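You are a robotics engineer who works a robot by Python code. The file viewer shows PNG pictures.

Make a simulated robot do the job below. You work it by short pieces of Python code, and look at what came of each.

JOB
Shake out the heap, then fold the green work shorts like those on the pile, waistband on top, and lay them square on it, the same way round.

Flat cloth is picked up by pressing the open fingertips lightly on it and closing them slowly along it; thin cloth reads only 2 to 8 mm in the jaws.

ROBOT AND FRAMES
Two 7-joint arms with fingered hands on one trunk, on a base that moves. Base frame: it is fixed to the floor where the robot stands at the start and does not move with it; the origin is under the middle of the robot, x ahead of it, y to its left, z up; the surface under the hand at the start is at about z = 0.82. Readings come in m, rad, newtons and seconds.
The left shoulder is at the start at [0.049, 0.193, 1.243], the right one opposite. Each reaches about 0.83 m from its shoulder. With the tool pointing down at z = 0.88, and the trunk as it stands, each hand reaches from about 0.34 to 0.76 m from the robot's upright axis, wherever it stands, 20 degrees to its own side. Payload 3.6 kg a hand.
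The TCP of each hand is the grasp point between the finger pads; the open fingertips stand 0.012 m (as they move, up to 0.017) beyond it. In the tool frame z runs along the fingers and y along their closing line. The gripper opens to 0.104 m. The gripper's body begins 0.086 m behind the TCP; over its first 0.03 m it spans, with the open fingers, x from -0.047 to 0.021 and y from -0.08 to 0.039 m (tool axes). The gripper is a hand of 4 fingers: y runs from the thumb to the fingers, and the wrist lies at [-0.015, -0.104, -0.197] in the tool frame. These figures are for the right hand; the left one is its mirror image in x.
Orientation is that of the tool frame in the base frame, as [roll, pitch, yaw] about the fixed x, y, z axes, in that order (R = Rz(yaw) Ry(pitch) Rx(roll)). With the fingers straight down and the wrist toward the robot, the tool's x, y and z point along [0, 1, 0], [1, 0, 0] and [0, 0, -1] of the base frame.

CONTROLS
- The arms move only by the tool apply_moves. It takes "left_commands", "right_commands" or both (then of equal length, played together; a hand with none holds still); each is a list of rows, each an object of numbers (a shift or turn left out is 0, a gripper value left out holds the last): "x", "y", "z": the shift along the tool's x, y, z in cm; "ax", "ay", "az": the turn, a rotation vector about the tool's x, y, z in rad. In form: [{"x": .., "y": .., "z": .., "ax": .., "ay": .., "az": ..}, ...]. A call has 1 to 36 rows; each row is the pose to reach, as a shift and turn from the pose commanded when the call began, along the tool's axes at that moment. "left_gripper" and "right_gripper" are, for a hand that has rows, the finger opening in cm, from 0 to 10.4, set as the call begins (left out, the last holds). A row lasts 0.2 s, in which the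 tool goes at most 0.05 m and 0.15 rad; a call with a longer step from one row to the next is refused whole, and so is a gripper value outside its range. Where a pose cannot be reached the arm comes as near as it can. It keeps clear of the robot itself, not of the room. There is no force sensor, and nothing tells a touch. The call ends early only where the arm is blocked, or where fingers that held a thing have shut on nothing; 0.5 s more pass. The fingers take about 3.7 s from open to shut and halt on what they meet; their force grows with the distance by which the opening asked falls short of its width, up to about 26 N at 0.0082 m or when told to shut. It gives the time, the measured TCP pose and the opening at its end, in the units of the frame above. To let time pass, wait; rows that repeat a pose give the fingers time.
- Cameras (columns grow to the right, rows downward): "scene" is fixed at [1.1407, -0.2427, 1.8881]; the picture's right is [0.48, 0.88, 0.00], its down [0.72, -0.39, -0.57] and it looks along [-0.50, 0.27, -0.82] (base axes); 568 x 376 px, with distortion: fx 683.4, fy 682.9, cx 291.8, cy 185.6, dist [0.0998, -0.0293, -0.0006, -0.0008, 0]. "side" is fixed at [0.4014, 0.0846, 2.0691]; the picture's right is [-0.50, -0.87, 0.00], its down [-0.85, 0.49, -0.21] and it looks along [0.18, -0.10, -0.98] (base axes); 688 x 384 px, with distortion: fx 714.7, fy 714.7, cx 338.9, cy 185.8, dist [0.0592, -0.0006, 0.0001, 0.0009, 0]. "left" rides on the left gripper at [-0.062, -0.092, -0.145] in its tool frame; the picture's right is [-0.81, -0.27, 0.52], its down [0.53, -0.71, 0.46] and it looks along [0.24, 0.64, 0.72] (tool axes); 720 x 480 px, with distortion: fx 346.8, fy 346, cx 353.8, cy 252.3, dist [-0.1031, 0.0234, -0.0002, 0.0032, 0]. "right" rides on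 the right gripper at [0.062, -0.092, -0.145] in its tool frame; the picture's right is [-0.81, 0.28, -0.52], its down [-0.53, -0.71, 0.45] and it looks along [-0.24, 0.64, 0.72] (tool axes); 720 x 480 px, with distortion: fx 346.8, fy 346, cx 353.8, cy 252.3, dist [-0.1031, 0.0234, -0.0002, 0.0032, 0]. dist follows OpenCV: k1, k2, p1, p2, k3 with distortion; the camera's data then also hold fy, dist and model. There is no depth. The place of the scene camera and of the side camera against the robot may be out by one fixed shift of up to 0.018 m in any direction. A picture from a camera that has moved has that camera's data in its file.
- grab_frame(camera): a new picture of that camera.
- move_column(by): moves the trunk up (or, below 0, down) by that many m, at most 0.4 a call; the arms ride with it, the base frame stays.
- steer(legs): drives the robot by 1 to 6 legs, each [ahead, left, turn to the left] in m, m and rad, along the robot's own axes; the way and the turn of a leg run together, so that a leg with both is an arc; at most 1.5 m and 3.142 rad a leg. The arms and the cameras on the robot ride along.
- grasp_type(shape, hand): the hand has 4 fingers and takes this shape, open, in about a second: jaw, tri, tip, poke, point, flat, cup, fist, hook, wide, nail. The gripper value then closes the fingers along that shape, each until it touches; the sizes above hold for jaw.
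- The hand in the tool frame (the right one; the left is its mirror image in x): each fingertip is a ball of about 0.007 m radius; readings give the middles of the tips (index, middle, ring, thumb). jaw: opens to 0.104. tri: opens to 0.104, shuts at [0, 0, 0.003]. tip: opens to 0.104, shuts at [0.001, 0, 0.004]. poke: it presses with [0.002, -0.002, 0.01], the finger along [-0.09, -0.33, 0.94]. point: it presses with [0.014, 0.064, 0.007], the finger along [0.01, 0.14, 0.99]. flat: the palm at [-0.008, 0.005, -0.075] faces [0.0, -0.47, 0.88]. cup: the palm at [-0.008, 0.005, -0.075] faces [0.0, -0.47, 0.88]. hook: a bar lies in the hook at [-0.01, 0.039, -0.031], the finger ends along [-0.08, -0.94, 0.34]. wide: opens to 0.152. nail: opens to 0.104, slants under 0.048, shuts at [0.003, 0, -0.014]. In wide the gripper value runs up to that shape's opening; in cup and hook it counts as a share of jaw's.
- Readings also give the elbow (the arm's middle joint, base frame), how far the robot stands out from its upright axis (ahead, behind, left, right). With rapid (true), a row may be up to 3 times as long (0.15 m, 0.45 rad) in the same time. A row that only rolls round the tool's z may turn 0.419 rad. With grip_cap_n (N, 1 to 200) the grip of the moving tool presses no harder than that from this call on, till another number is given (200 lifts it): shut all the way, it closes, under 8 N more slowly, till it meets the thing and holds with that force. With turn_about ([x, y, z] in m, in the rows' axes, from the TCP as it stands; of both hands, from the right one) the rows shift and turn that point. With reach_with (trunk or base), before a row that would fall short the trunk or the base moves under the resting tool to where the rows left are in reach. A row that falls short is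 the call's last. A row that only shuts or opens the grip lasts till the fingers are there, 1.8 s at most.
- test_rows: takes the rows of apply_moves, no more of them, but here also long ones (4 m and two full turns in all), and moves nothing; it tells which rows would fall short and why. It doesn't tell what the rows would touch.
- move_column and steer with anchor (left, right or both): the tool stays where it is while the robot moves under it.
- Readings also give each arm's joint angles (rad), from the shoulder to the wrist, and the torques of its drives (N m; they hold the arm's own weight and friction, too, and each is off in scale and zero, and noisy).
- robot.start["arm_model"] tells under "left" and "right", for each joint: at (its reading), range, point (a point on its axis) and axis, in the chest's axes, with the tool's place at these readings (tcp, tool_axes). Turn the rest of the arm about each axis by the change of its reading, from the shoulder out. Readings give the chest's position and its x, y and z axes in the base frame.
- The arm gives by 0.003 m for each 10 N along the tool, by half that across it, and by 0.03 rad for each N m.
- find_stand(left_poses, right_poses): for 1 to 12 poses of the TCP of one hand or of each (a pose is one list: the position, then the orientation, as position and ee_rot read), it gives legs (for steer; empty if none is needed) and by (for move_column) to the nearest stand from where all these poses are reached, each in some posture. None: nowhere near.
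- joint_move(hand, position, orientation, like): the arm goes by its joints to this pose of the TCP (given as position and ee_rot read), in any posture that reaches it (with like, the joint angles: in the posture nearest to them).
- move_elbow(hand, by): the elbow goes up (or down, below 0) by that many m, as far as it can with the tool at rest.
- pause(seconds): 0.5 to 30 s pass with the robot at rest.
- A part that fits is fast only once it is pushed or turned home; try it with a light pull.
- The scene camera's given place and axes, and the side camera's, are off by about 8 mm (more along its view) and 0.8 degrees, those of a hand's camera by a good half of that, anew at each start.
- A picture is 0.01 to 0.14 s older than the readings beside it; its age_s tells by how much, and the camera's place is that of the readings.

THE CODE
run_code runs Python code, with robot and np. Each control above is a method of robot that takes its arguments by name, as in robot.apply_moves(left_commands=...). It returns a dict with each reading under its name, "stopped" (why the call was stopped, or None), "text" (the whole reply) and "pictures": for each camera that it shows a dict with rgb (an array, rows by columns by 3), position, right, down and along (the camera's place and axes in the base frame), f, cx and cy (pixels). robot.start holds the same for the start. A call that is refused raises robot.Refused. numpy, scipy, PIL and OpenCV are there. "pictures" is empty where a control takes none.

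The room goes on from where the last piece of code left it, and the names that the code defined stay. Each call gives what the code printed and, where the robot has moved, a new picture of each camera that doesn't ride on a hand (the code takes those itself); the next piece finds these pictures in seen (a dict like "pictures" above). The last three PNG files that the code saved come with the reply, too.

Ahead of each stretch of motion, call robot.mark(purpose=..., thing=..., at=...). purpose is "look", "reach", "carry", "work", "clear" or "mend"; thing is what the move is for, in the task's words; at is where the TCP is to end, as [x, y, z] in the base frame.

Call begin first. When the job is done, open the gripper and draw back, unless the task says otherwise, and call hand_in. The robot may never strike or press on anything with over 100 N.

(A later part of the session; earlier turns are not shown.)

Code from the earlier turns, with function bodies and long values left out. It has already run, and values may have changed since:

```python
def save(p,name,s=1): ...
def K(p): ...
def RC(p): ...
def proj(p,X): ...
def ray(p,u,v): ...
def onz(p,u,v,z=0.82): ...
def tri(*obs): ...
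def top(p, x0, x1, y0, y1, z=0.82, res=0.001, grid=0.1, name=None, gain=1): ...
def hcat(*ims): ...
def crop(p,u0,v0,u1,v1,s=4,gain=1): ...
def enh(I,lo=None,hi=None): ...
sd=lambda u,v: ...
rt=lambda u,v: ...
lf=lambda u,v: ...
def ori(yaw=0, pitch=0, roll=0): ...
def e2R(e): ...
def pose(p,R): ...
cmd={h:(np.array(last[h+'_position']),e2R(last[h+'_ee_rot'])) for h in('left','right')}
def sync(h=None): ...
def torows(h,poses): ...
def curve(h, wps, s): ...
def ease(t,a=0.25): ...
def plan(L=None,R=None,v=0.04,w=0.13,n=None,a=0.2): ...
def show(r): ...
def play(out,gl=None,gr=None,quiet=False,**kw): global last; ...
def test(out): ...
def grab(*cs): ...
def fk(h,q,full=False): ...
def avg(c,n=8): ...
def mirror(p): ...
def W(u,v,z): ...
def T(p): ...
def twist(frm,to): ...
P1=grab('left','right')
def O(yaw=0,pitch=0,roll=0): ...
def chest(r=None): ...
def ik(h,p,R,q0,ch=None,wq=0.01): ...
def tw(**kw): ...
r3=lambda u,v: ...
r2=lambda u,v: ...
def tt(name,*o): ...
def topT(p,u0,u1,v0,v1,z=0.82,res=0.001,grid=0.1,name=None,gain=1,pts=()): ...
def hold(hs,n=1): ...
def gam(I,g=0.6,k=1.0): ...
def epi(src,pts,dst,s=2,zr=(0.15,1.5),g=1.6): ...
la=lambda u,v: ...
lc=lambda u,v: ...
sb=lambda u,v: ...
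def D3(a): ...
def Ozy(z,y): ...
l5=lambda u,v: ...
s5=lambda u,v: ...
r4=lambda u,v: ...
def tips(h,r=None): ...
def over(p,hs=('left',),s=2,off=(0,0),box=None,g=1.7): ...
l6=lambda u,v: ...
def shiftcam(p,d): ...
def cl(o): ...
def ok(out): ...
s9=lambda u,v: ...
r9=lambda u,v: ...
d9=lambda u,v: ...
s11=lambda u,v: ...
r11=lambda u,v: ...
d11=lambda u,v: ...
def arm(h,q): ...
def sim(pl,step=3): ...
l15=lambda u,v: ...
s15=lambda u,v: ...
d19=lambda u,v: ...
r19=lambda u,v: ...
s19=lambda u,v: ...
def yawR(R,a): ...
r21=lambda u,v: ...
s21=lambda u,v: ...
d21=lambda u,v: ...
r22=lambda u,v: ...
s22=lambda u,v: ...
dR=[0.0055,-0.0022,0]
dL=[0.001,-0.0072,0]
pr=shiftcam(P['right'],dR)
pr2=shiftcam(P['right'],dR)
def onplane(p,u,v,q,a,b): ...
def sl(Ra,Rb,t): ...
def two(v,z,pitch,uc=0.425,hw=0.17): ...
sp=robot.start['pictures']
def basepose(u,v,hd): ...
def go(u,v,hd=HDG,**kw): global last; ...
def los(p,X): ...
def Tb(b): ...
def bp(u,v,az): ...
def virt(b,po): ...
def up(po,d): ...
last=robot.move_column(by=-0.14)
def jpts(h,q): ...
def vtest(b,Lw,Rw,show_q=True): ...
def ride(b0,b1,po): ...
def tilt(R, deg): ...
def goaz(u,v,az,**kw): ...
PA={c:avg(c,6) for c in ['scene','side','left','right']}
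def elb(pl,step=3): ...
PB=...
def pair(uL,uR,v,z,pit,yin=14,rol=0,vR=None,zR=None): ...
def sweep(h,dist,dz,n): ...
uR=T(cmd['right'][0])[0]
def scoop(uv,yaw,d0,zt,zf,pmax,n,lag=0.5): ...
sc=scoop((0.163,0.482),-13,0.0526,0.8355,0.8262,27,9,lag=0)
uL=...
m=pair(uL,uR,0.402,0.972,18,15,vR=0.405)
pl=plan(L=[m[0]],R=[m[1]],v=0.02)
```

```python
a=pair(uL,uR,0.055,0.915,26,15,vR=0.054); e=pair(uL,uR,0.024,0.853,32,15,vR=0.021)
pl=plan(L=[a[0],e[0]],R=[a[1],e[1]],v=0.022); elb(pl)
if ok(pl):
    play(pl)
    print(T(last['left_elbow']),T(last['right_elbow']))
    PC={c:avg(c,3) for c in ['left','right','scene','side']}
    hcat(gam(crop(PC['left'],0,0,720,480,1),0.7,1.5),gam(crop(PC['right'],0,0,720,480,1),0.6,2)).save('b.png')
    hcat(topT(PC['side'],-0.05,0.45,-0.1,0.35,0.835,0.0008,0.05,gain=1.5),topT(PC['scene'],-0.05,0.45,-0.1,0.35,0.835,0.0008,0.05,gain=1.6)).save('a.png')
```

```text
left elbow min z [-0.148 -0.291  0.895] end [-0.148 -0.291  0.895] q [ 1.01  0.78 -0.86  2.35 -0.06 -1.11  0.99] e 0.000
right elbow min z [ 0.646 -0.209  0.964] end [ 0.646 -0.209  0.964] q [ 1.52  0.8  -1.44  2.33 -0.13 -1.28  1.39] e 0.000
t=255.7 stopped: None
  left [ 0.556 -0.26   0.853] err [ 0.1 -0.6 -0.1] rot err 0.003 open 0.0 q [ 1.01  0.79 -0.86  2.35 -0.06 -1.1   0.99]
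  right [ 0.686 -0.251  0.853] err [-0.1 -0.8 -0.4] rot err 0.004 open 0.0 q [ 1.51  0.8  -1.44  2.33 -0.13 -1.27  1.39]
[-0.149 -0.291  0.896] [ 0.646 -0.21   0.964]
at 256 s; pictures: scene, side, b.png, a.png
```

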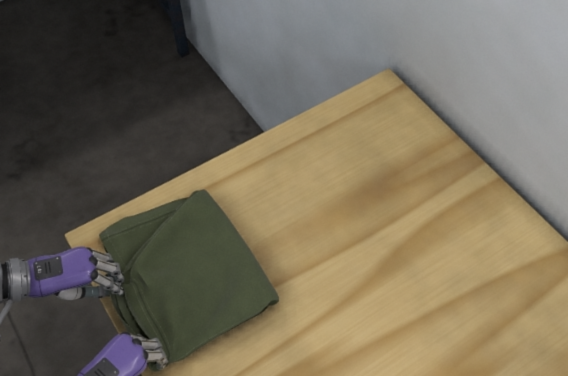

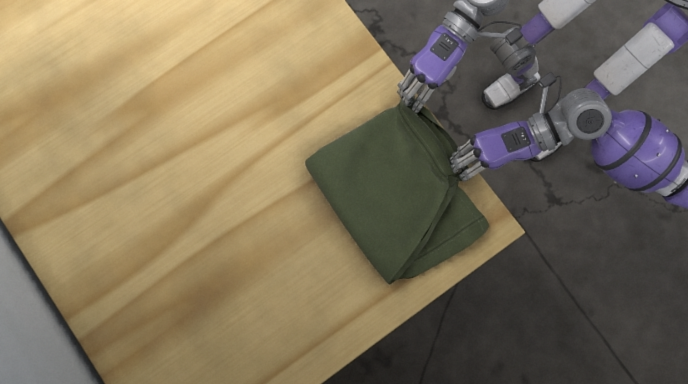

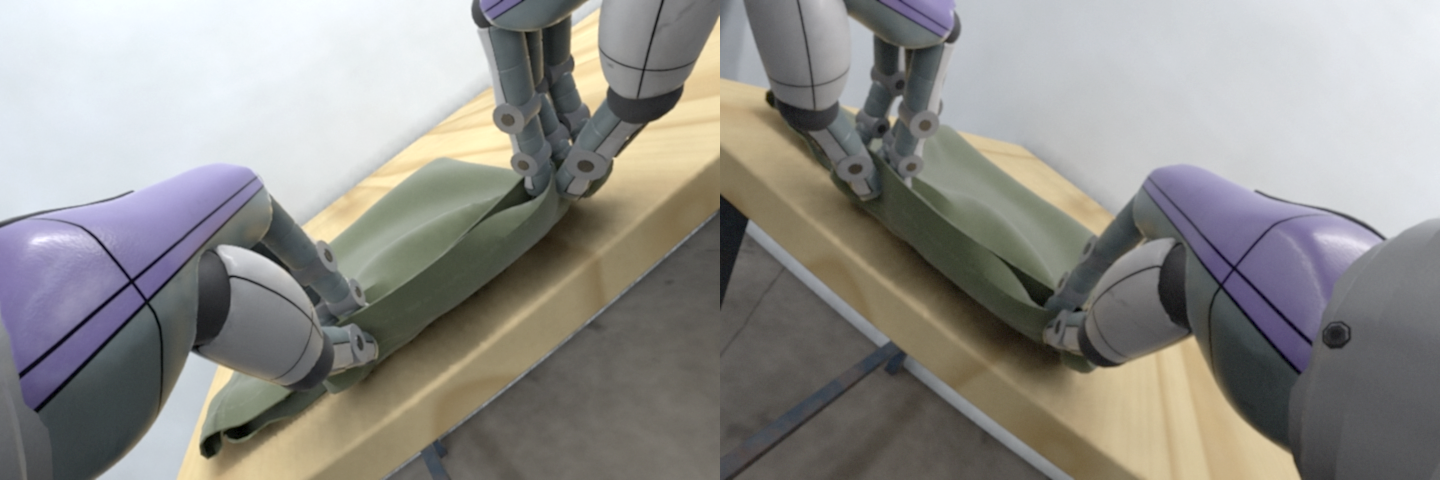

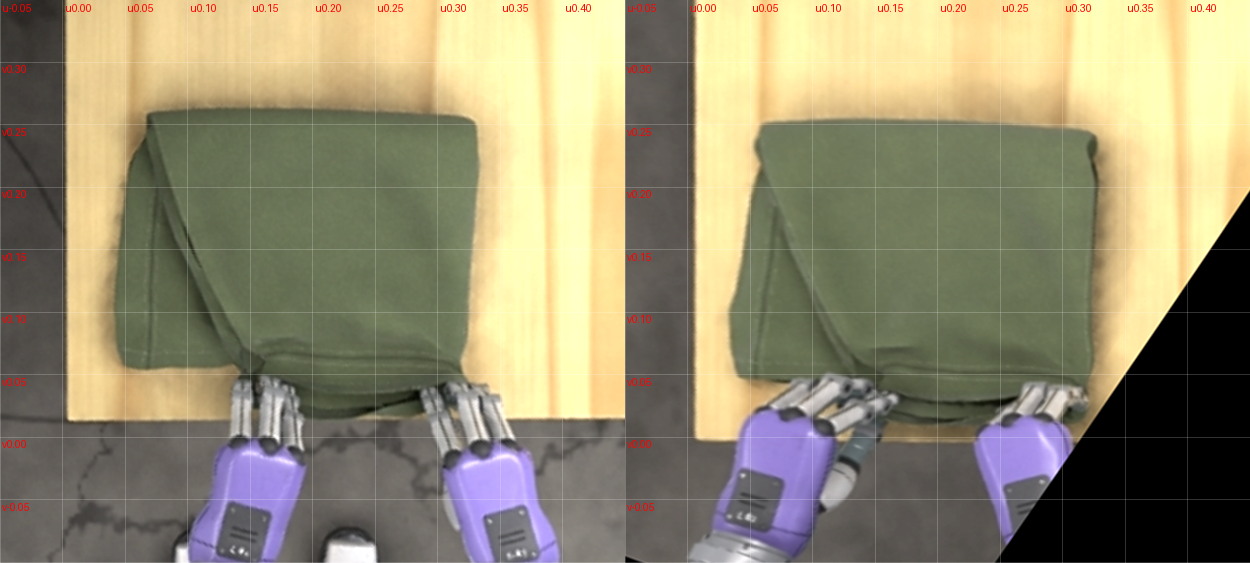

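```python
e=pair(uL,uR,0.005,0.851,30,15,vR=0.009)
pl=plan(L=[e[0]],R=[e[1]],v=0.01); elb(pl)
if ok(pl):
    play(pl,quiet=True)
    robot.mark(purpose='clear',thing='green work shorts, folded',at=W(0.30,0.03,0.95).tolist())
    play(hold(['left','right'],1),gl=3.0,gr=3.0,quiet=True)
    a=pair(uL,uR,-0.014,0.878,26,15,vR=-0.010); b=pair(0.14,0.30,0.04,0.95,8,10)
    pl=plan(L=[a[0],b[0]],R=[a[1],b[1]],v=0.025); elb(pl)
    if ok(pl): play(pl)
    PF={c:avg(c,6) for c in ['left','right','scene','side']}
    hcat(gam(crop(PF['left'],0,0,720,480,1),0.7,1.5),gam(crop(PF['right'],0,0,720,480,1),0.6,2)).save('b.png')
    hcat(topT(PF['side'],-0.05,0.45,-0.1,0.35,0.835,0.0008,0.05,gain=1.5),topT(PF['scene'],-0.05,0.45,-0.1,0.35,0.835,0.0008,0.05,gain=1.6)).save('a.png')
```

```text
left elbow min z [-0.149 -0.292  0.896] end [-0.151 -0.295  0.897] q [ 1.    0.8  -0.87  2.4  -0.05 -1.17  0.99] e 0.000
right elbow min z [ 0.646 -0.21   0.964] end [ 0.646 -0.21   0.964] q [ 1.51  0.8  -1.44  2.36 -0.1  -1.31  1.38] e 0.000
left elbow min z [-0.151 -0.292  0.898] end [-0.111 -0.184  0.962] q [ 1.51  0.63 -0.69  2.19  0.68 -1.74  0.8 ] e 0.000
right elbow min z [ 0.646 -0.206  0.97 ] end [ 0.607 -0.145  1.043] q [ 1.88  0.64 -1.17  2.15  0.78 -1.6   1.15] e 0.000
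t=260.1 stopped: None
  left [ 0.529 -0.246  0.95 ] err [-0.  -0.4 -0.1] rot err 0.004 open 0.0315 q [ 1.52  0.63 -0.7   2.19  0.69 -1.74  0.81]
  right [ 0.689 -0.23   0.95 ] err [-0.1  0.3  0.1] rot err 0.003 open 0.0315 q [ 1.89  0.65 -1.18  2.14  0.78 -1.6   1.15]
at 260 s; pictures: scene, side, b.png, a.png
```

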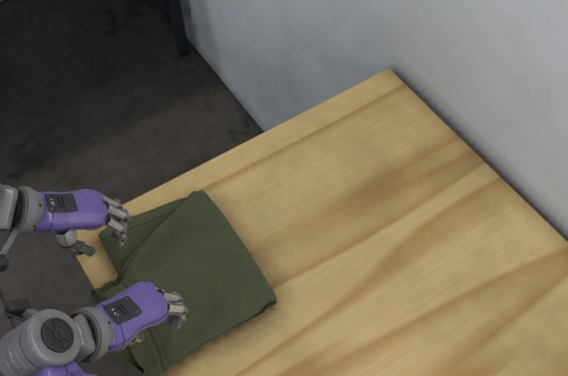

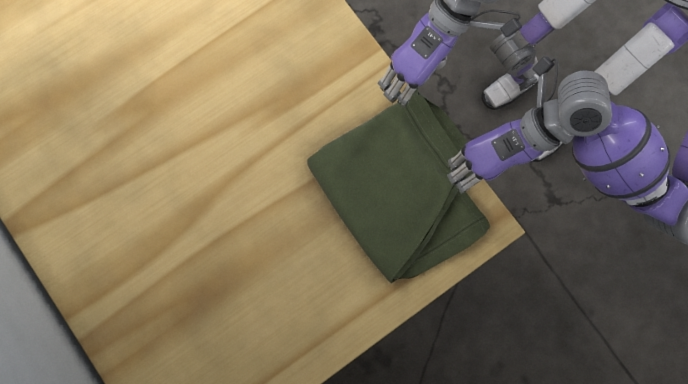

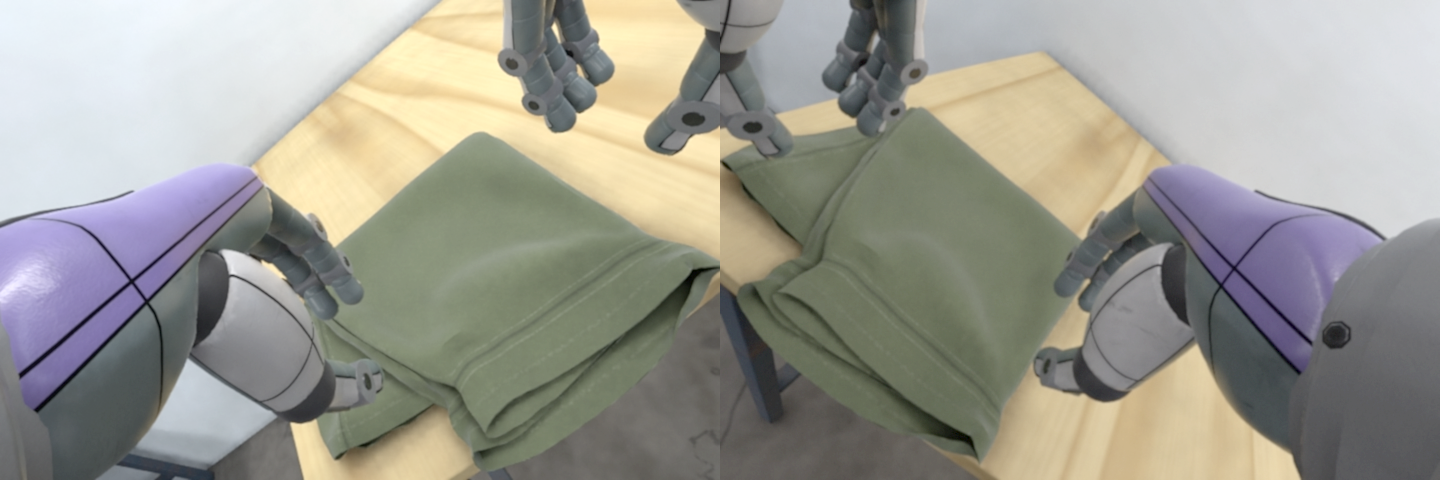

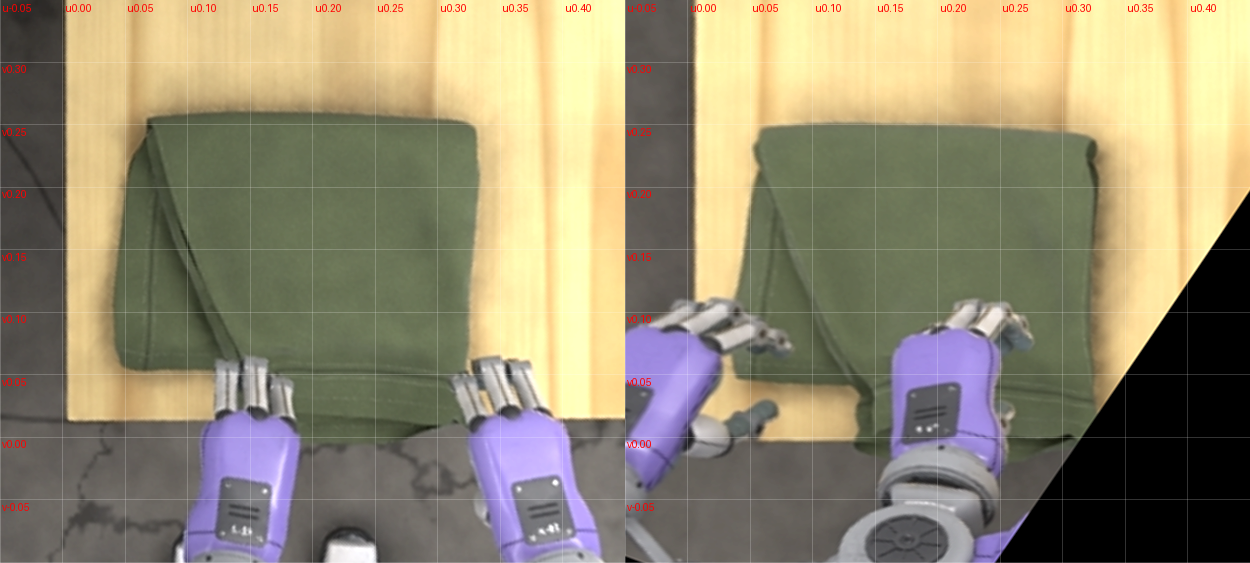

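```python
pA=tt('A fold/outer',(PA['right'],320.25,107.75),(PB['left'],218.25,86.5),(pr2,156.5,105.75),(pr,438.2,66.2))
pE=tt('E hem outer',(PA['right'],279,143.25),(PB['left'],316.25,49.5),(pr2,197.5,110),(pr,457.8,92.8))
pC=tt('C waist/outer',(PA['right'],357,227),(pr2,253.5,63.25),(pr,540.2,70.5))
pB=tt('B waist/centre',(pr2,295.5,16.5),(pr,644.5,26.2))
for z in (0.845,0.85,0.855):
    print(z,'B',T(onz(pr2,295.5,16.5,z)),T(onz(pr,644.5,26.2,z)),'D',T(onz(pr2,219,39.5,z)),T(onz(pr,546.2,14.5,z)))
hcat(gam(crop(sp['left'],270,0,390,130,5),0.7,1.3),gam(crop(P1['right'],380,40,500,150,6),0.6,1.6)).save('a.png')
FL=shiftcam(PF['left'],dL); FR=shiftcam(PF['right'],dR)
hcat(gam(crop(PF['side'],290,130,420,300,5),0.6,1.7),gam(crop(PF['scene'],170,170,300,340,5),0.6,1.7)).save('b.png')
```

```text
A fold/outer [0.996 0.587 0.852] [0.9 3.9 0.8 2.8]
E hem outer [0.903 0.431 0.842] [2.1 2.1 2.6 1.4]
C waist/outer [0.972 0.305 0.852] [0.2 0.7 0.6]
B waist/centre [1.157 0.244 0.847] [0.6 0.6]
0.845 B [1.168 0.248 0.845] [1.162 0.247 0.845] D [1.288 0.512 0.845] [1.282 0.518 0.845]
0.85 B [1.148 0.242 0.85 ] [1.147 0.24  0.85 ] D [1.266 0.5   0.85 ] [1.265 0.505 0.85 ]
0.855 B [1.129 0.236 0.855] [1.133 0.233 0.855] D [1.244 0.488 0.855] [1.248 0.493 0.855]
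at 260 s; pictures: a.png, b.png
```

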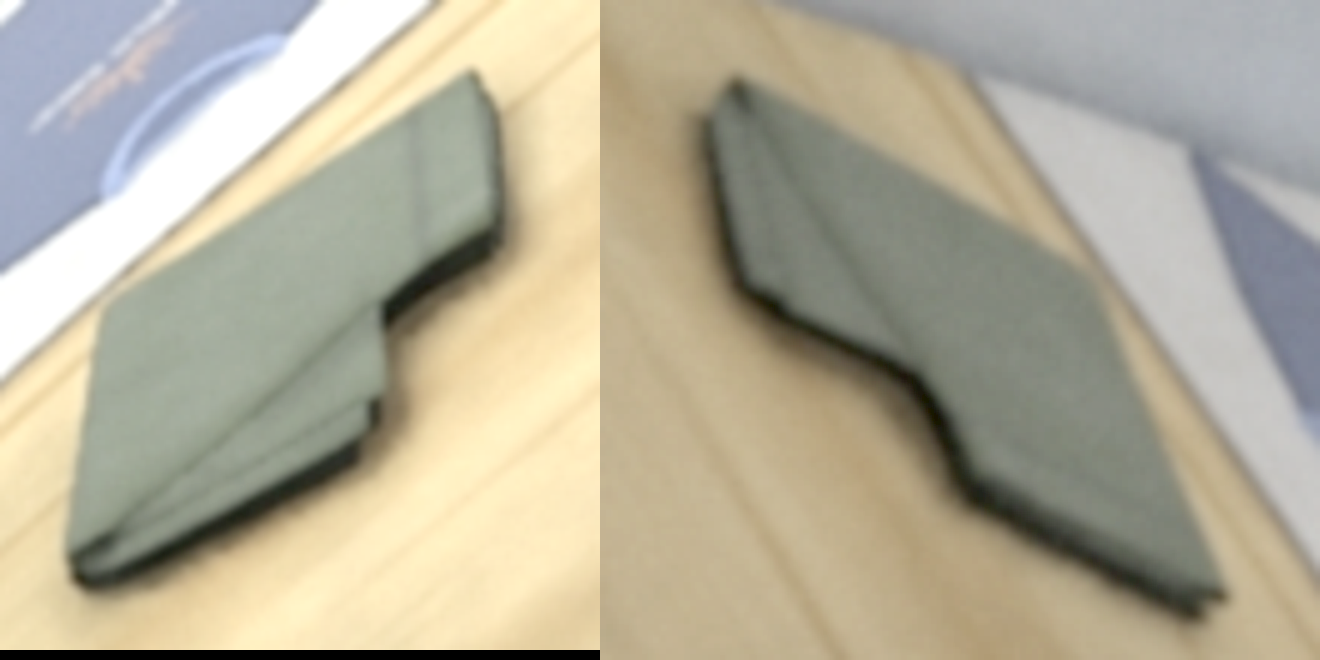

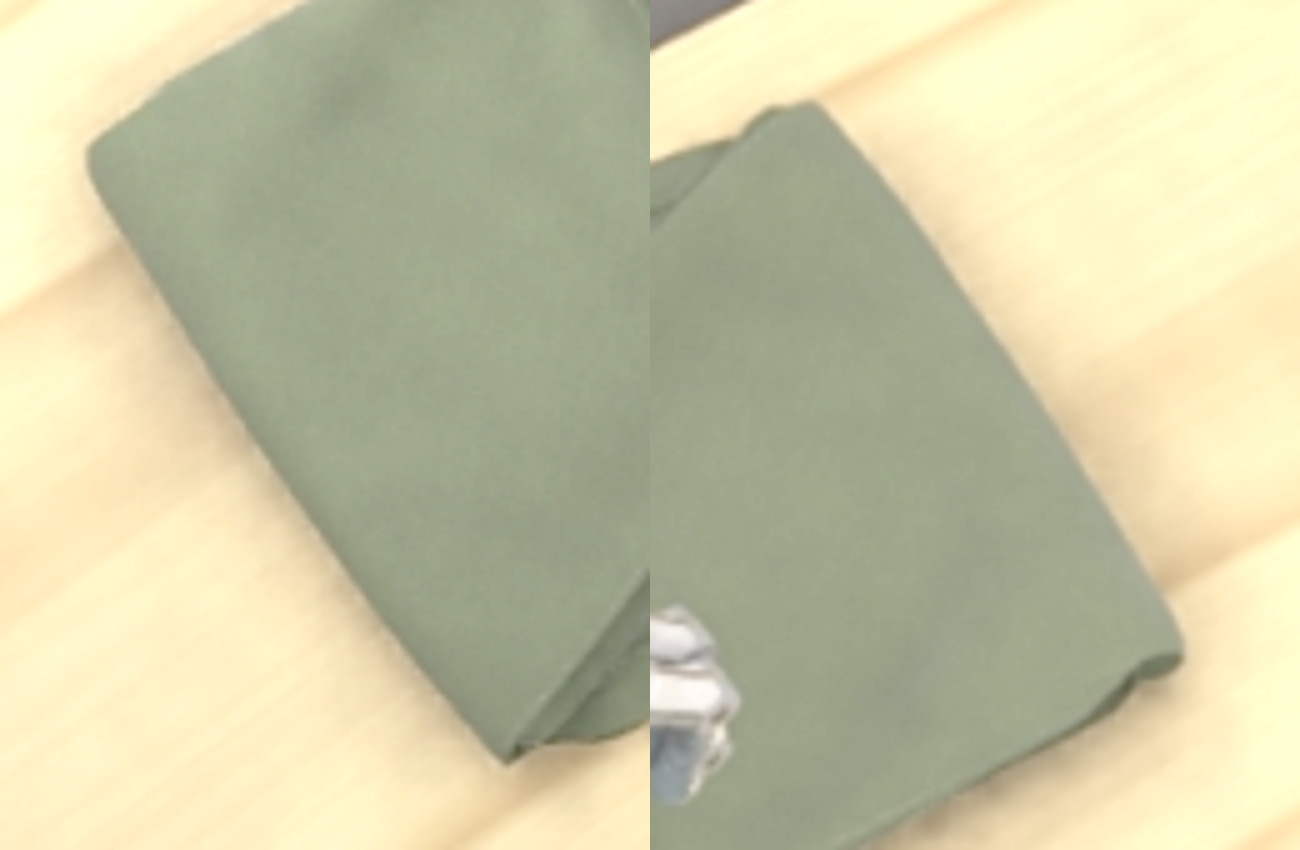

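```python
sL=shiftcam(sp['left'],dL); sR=shiftcam(P1['right'],dR)
pA=tt('A',(PA['right'],320.25,107.75),(PB['left'],218.25,86.5),(pr2,156.5,105.75),(pr,438.2,66.2),(sL,283.5,110.1),(sR,402.3,52.5))
pB=tt('B',(pr2,295.5,16.5),(pr,644.5,26.2),(sL,364.1,13.5),(sR,483.7,139))
pC=tt('C',(PA['right'],357,227),(pr2,253.5,63.25),(pr,540.2,70.5),(sL,368.1,43.1),(sR,441.5,119.2))
pD=tt('D',(pr2,219,39.5),(pr,546.2,14.5),(sL,290.1,61.1),(sR,461.2,85.3))
scL=scoop((0.106,0.206),-5,0.068,0.8445,0.8262,36,11,lag=0); scR=scoop((0.279,0.201),4,0.068,0.8445,0.8262,36,11,lag=0)
print([ (tuple(T(p_).round(3).tolist()),round(np.degrees(np.arcsin(R_[2,1])))) for p_,R_ in scL])
for vb_ in (-0.33,-0.36):
    b=bp(0.22,vb_,90)
    print(vb_,vtest(b,[up(scL[0],0.05),scL[0],scL[-1]],[up(scR[0],0.05),scR[0],scR[-1]]))
    top_=pair(0.107,0.278,0.205,1.11,5,5)
    print('  lift',vtest(b,[scL[0],top_[0]],[scR[0],top_[1]]))
```

```text
A [0.996 0.588 0.852] [0.6 3.9 1.5 3.3 2.2 4.7]
B [1.151 0.244 0.849] [1.2 2.4 1.3 4.2]
C [0.979 0.312 0.848] [0.4 3.9 1.9 1.4 6.1]
D [1.246 0.492 0.854] [2.  1.3 0.4 2.9]
[((0.109, 0.24, 0.839), -16), ((0.109, 0.237, 0.839), -17), ((0.108, 0.234, 0.838), -19), ((0.108, 0.231, 0.838), -21), ((0.108, 0.228, 0.838), -24), ((0.108, 0.225, 0.838), -27), ((0.107, 0.222, 0.838), -32), ((0.107, 0.22, 0.839), -36), ((0.107, 0.217, 0.84), -36), ((0.107, 0.215, 0.842), -36), ((0.107, 0.214, 0.843), -36), ((0.107, 0.214, 0.843), -36)]
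-0.33 (10 rows) every row is in reach
      left q [ 1.63  0.35 -0.81  1.37  0.93 -1.94  0.6 ] e 0.000 elbow [-0.061  0.02   0.972] wrist [0.094 0.246 1.064]
      right q [ 1.84  0.37 -1.2   1.35  1.22 -1.74  0.84] e 0.000 elbow [0.499 0.045 1.02 ] wrist [0.291 0.241 1.064]
  lift (18 rows) every row is in reach
      left q [ 2.02  0.52 -0.7   1.91  0.97 -2.01  0.85] e 0.000 elbow [-0.11   0.029  1.088] wrist [0.081 0.086 1.297]
      right q [ 2.23  0.5  -1.    1.88  1.1  -1.87  1.07] e 0.000 elbow [0.541 0.037 1.139] wrist [0.303 0.085 1.297]
-0.36 (10 rows) every row is in reach
      left q [ 1.7   0.29 -0.82  1.17  0.9  -1.89  0.5 ] e 0.000 elbow [-0.042  0.003  0.987] wrist [0.094 0.246 1.064]
      right q [ 1.87  0.3  -1.19  1.16  1.2  -1.72  0.73] e 0.000 elbow [0.477 0.022 1.028] wrist [0.291 0.241 1.064]
  lift (18 rows) every row is in reach
      left q [ 1.98  0.43 -0.63  1.8   0.85 -2.01  0.72] e 0.000 elbow [-0.087  0.008  1.075] wrist [0.081 0.086 1.297]
      right q [ 2.23  0.48 -1.02  1.76  1.06 -1.81  0.99] e 0.000 elbow [0.534 0.01  1.139] wrist [0.303 0.085 1.297]
at 260 s; pictures: scene, side
```

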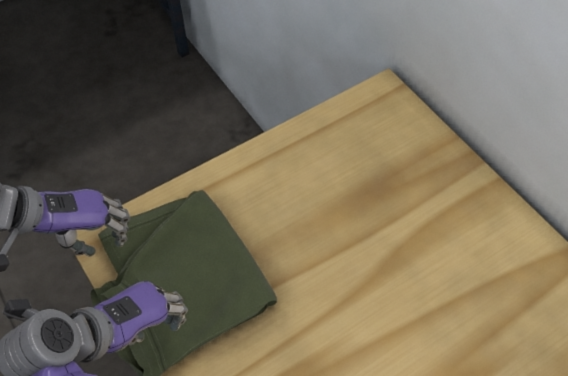

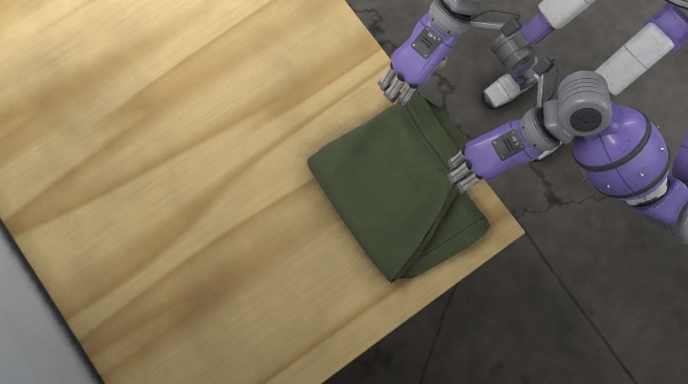

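```python
robot.mark(purpose='reach',thing='fold edge of the folded green work shorts',at=scR[0][0].tolist())
goaz(0.20,-0.372,90)
pl=plan(L=[up(scL[0],0.055)],R=[up(scR[0],0.055)],v=0.03); elb(pl)
if ok(pl):
    play(pl,gl=5.5,gr=5.5)
    PG={c:avg(c,6) for c in ['left','right']}
    PG['left']=shiftcam(PG['left'],dL); PG['right']=shiftcam(PG['right'],dR)
    hcat(over(PG['left'],('left',),1,g=1.5),over(PG['right'],('right',),1,g=1.8)).save('c.png')
    hcat(topT(PG['left'],0.02,0.37,0.10,0.32,0.84,0.0005,0.05,gain=1.4),topT(PG['right'],0.02,0.37,0.10,0.32,0.84,0.0005,0.05,gain=1.9)).save('a.png')
```

```text
leg [0.117 0.047 0.004]
None base [ 0.204 -0.373  0.   ] 1.682 L [0.089 0.157 0.95 ] R [0.249 0.159 0.95 ]
left elbow min z [-0.153 -0.06   0.965] end [-0.076 -0.011  0.991] q [ 1.71  0.33 -0.81  1.43  0.77 -1.76  0.61] e 0.000
right elbow min z [ 0.515 -0.003  1.042] end [0.505 0.001 1.043] q [ 1.91  0.46 -1.17  1.47  1.04 -1.59  0.83] e 0.000
t=263.2 stopped: None
  left [ 0.48  -0.05   0.894] err [ 0.3 -0.2  0.2] rot err 0.006 open 0.0538 q [ 1.7   0.34 -0.81  1.43  0.78 -1.75  0.61]
  right [ 0.648 -0.039  0.894] err [ 0.7 -0.2  0.2] rot err 0.004 open 0.0538 q [ 1.91  0.46 -1.18  1.46  1.04 -1.59  0.83]
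at 263 s; pictures: scene, side, c.png, a.png
```

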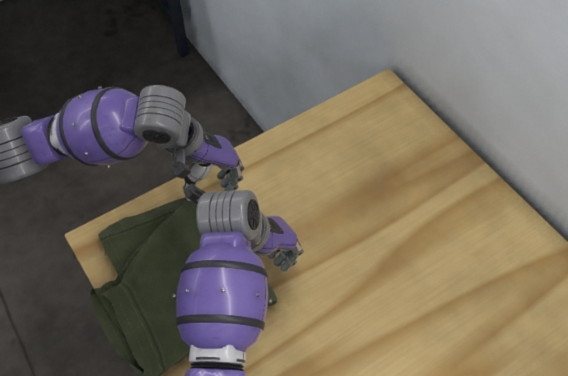

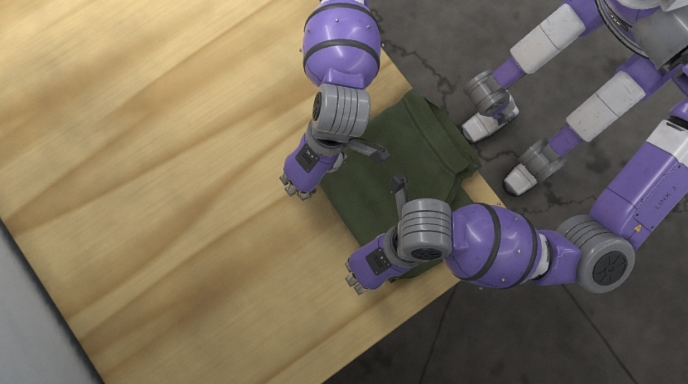

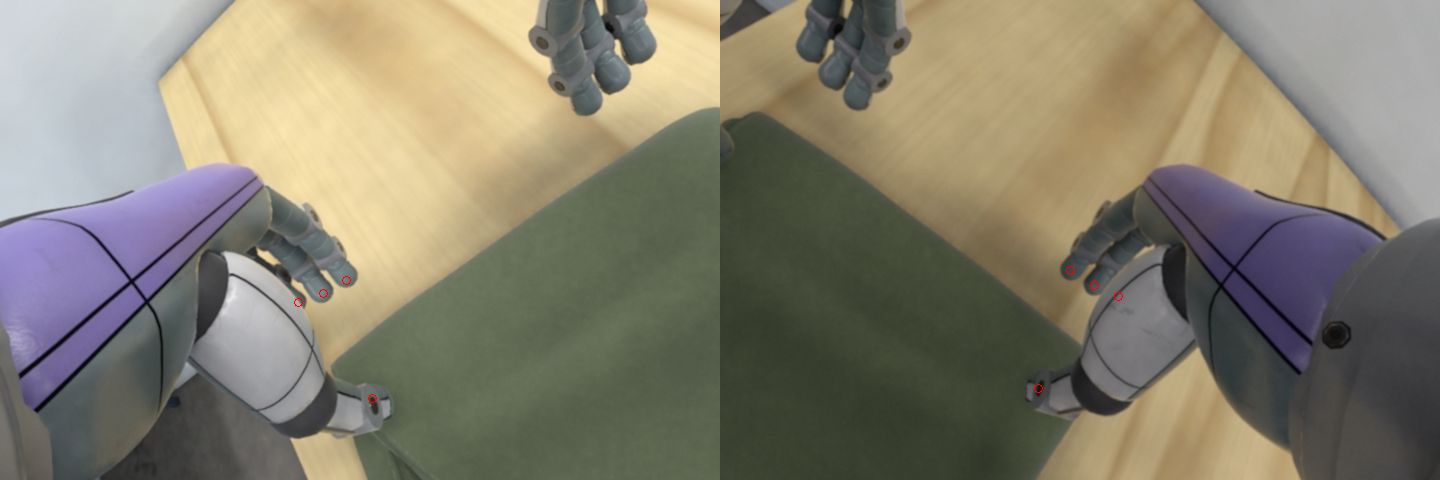

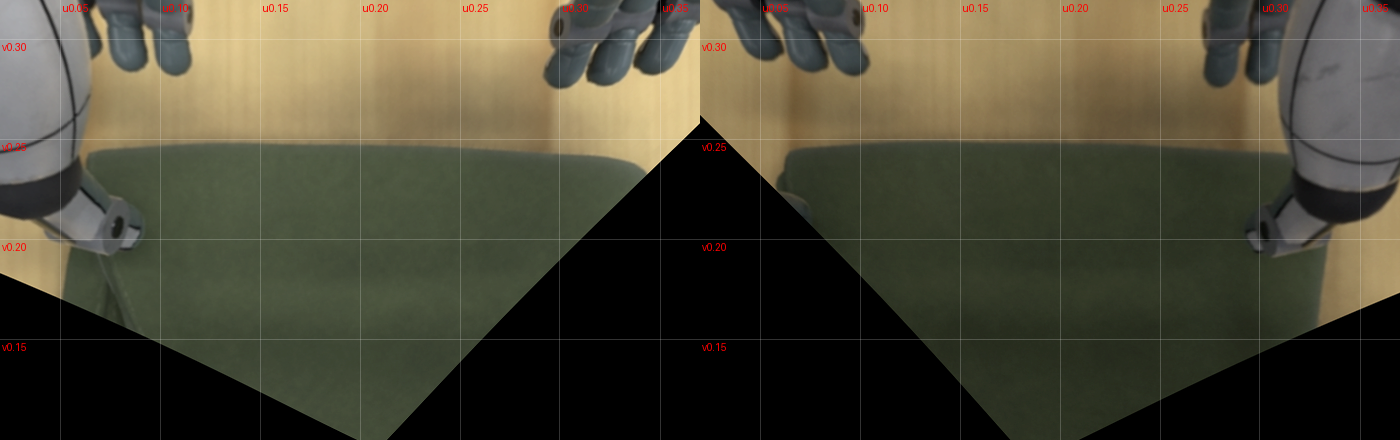

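```python
scL=scoop((0.106,0.204),-5,0.068,0.8455,0.8270,36,11,lag=0); scR=scoop((0.281,0.199),4,0.068,0.8455,0.8270,36,11,lag=0)
pl=plan(L=[up(scL[0],0.018),scL[0]],R=[up(scR[0],0.018),scR[0]],v=0.014)
if ok(pl):
    play(pl)
    print(T(tips('left')[0]),T(tips('left')[1]),T(tips('left')[3]),'|',T(tips('right')[0]),T(tips('right')[1]),T(tips('right')[3]))
    PC={c:avg(c,3) for c in ['left','right']}
    hcat(gam(crop(PC['left'],0,0,720,480,1),0.7,1.5),gam(crop(PC['right'],0,0,720,480,1),0.6,2)).save('b.png')
```

```text
t=264.6 stopped: None
  left [ 0.479 -0.052  0.841] err [-0.2 -0.1  1.5] rot err 0.005 open 0.0537 q [ 1.61  0.35 -0.83  1.43  0.73 -1.66  0.61]
  right [ 0.649 -0.041  0.841] err [0.  0.2 1.4] rot err 0.006 open 0.0537 q [ 1.83  0.48 -1.23  1.47  0.99 -1.49  0.85]
[0.117 0.268 0.827] [0.101 0.27  0.828] [0.105 0.203 0.848] | [0.27  0.264 0.828] [0.287 0.266 0.828] [0.281 0.197 0.847]
at 265 s; pictures: scene, side, b.png
```

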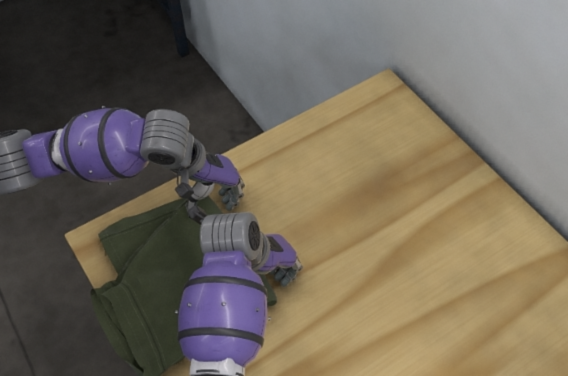

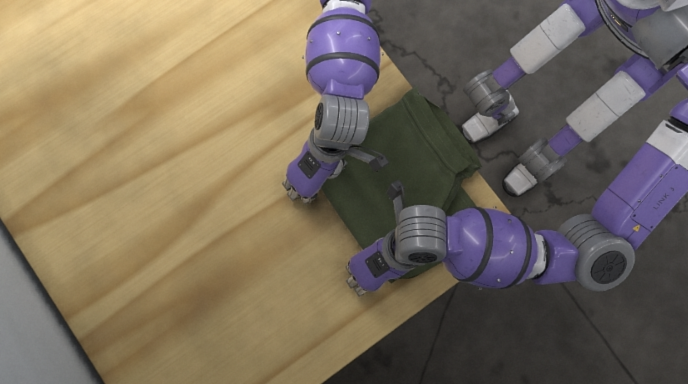

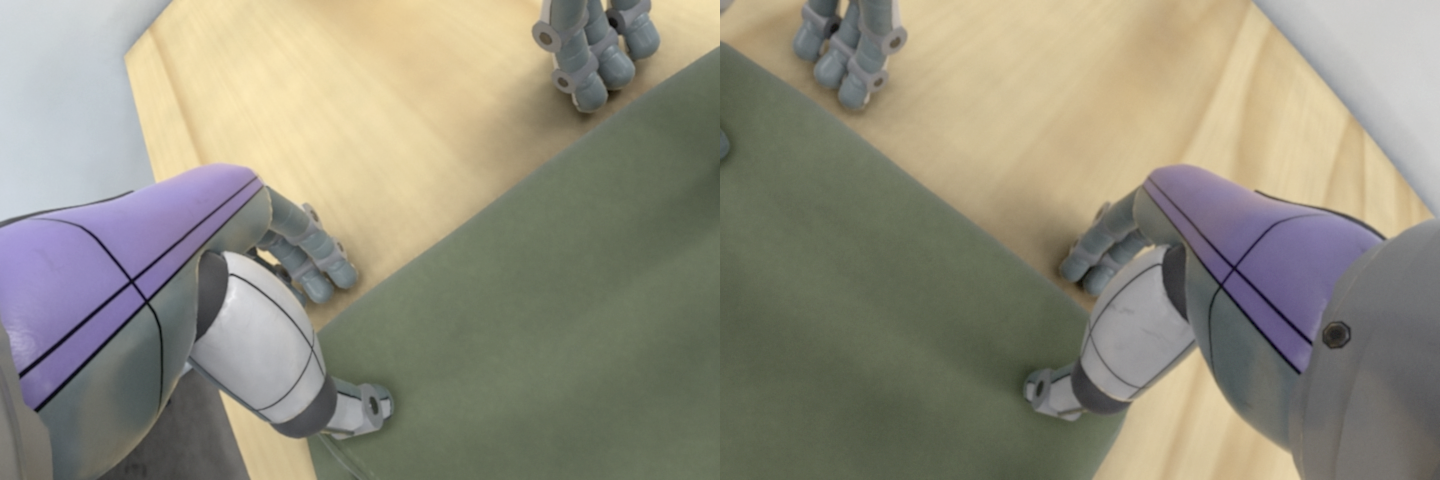

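```python
cl=lambda s_:[(np.array([p_[0],p_[1],min(p_[2],0.840)]),R_) for p_,R_ in s_]
pl={'left':cl(scL[1:]),'right':cl(scR[1:])}
if ok(pl):
    play(pl,gl=0,gr=0)
    print(last['left_fingertips'],last['right_fingertips'])
    print(T(tips('left')[0]),T(tips('left')[1]),T(tips('left')[3]),'|',T(tips('right')[0]),T(tips('right')[1]),T(tips('right')[3]))
    PH={c:avg(c,3) for c in ['left','right','scene','side']}
    hcat(gam(crop(PH['left'],0,0,720,480,1),0.7,1.5),gam(crop(PH['right'],0,0,720,480,1),0.6,2)).save('b.png')
    hcat(gam(crop(PH['side'],270,80,500,310,3),0.6,1.6),gam(crop(PH['scene'],80,146,310,376,3),0.6,1.6)).save('a.png')
```

```text
t=268.3 stopped: None
  left [ 0.481 -0.078  0.841] err [ 0.8 -0.   0.8] rot err 0.002 open 0.0 q [ 1.76  0.25 -0.91  1.08  0.95 -1.83  0.52]
  right [ 0.653 -0.067  0.841] err [-0.1 -0.3  0.7] rot err 0.002 open 0.0 q [ 1.87  0.33 -1.2   1.14  1.21 -1.7   0.68]
[[-0.0041, 0.0055, 0.0051], [0.0106, 0.0042, 0.0048], [0.0278, -0.0004, 0.0], [-0.0002, -0.0127, 0.0046]] [[0.0067, 0.0019, 0.0044], [-0.0121, 0.0021, 0.0052], [-0.0278, 0.0011, -0.0008], [0.0011, -0.018, 0.004]]
[0.112 0.213 0.833] [0.097 0.213 0.834] [0.107 0.199 0.845] | [0.274 0.205 0.836] [0.293 0.206 0.835] [0.28  0.189 0.848]
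at 269 s; pictures: scene, side, b.png, a.png
```

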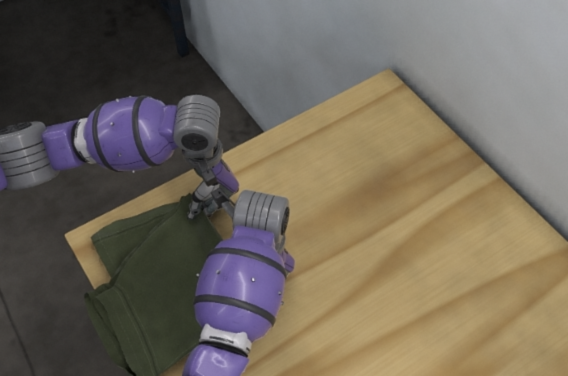

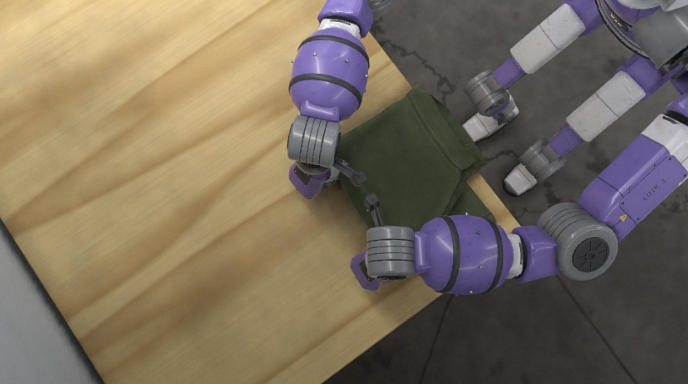

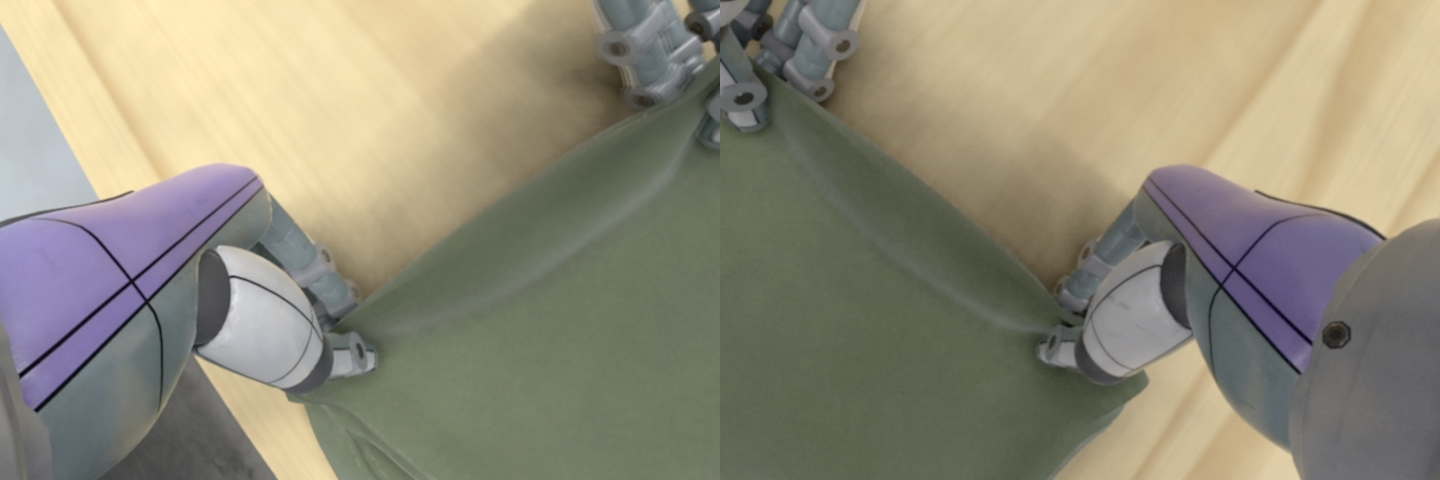

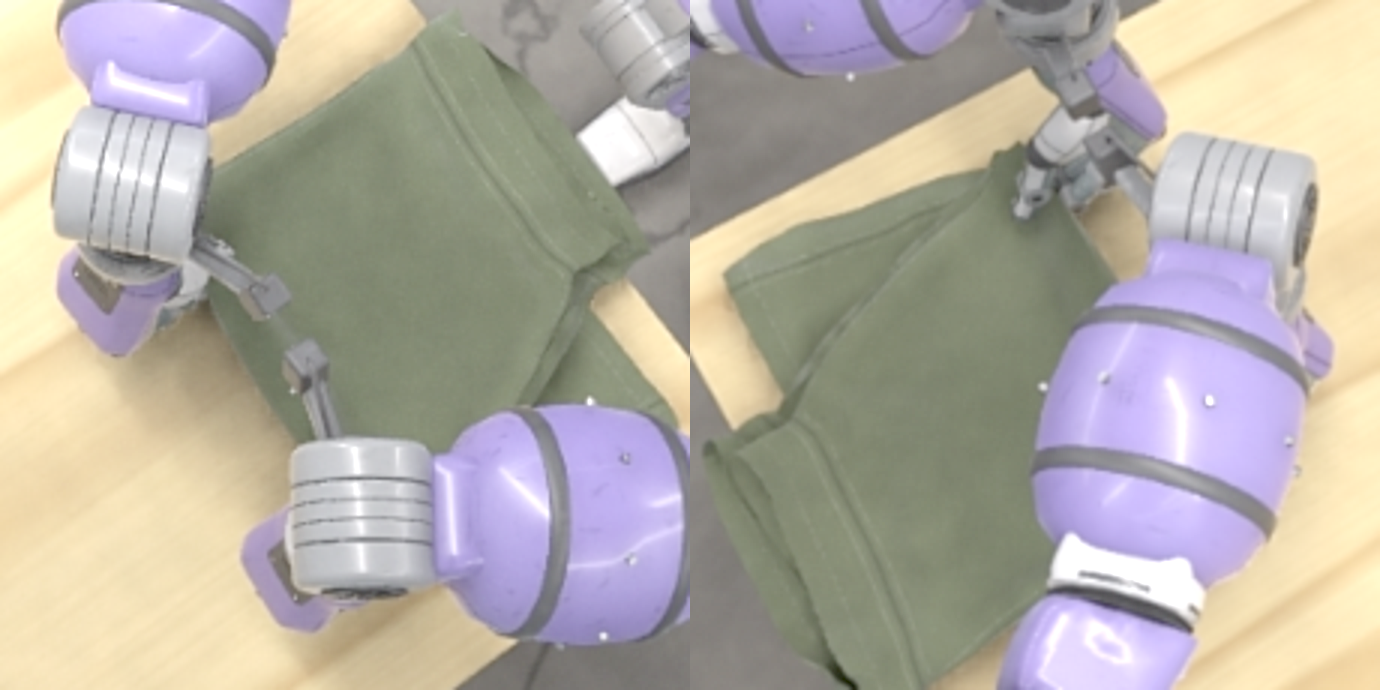

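```python
pL0=T(cmd['left'][0]); pR0=T(cmd['right'][0]); print(pL0,pR0)
def hp(dv,z,pit): return (W(pL0[0],pL0[1]+dv,z),O(-5,pit,0)),(W(pR0[0],pR0[1]+dv,z),O(4,pit,0))
a=hp(0.0,0.89,-30); b=hp(0.0,1.0,-10); c=hp(0.015,1.105,8)
pl=plan(L=[a[0],b[0],c[0]],R=[a[1],b[1],c[1]],v=0.022); elb(pl)
if ok(pl):
    robot.mark(purpose='carry',thing='folded green work shorts, to the pile',at=W(1.2,0.47,0.875).tolist())
    play(pl)
    print(last['left_fingertips'],last['right_fingertips'])
    PH={c:avg(c,3) for c in ['left','right','scene','side']}
    hcat(gam(crop(PH['left'],0,0,720,480,1),0.7,1.5),gam(crop(PH['right'],0,0,720,480,1),0.6,2)).save('b.png')
    hcat(gam(crop(PH['side'],270,60,500,290,3),0.6,1.6),gam(crop(PH['scene'],120,110,350,340,3),0.6,1.6)).save('a.png')
```

```text
[0.107 0.212 0.84 ] [0.28  0.207 0.84 ]
left elbow min z [-0.049 -0.001  1.001] end [-0.102  0.001  1.082] q [ 2.01  0.41 -0.74  1.72  0.81 -1.87  0.73] e 0.000
right elbow min z [0.469 0.01  1.032] end [ 0.529 -0.005  1.13 ] q [ 2.19  0.53 -1.02  1.74  1.   -1.73  0.94] e 0.000
t=272.3 stopped: None
  left [ 0.479 -0.063  1.105] err [ 0.5 -0.1  0.3] rot err 0.002 open 0.0 q [ 2.12  0.51 -0.92  1.72  0.95 -1.75  0.83]
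  right [ 0.652 -0.052  1.105] err [ 0.1 -0.  -0.1] rot err 0.005 open 0.0 q [ 2.21  0.54 -1.05  1.74  1.02 -1.72  0.95]
[[-0.006, 0.0057, 0.0053], [0.0122, 0.0042, 0.0049], [0.0276, 0.0012, 0.0008], [-0.0003, -0.0117, 0.0043]] [[0.0062, 0.004, 0.0045], [-0.0112, 0.0044, 0.0055], [-0.0278, 0.0011, -0.0008], [0.0011, -0.0142, 0.0039]]
at 274 s; pictures: scene, side, b.png, a.png
```

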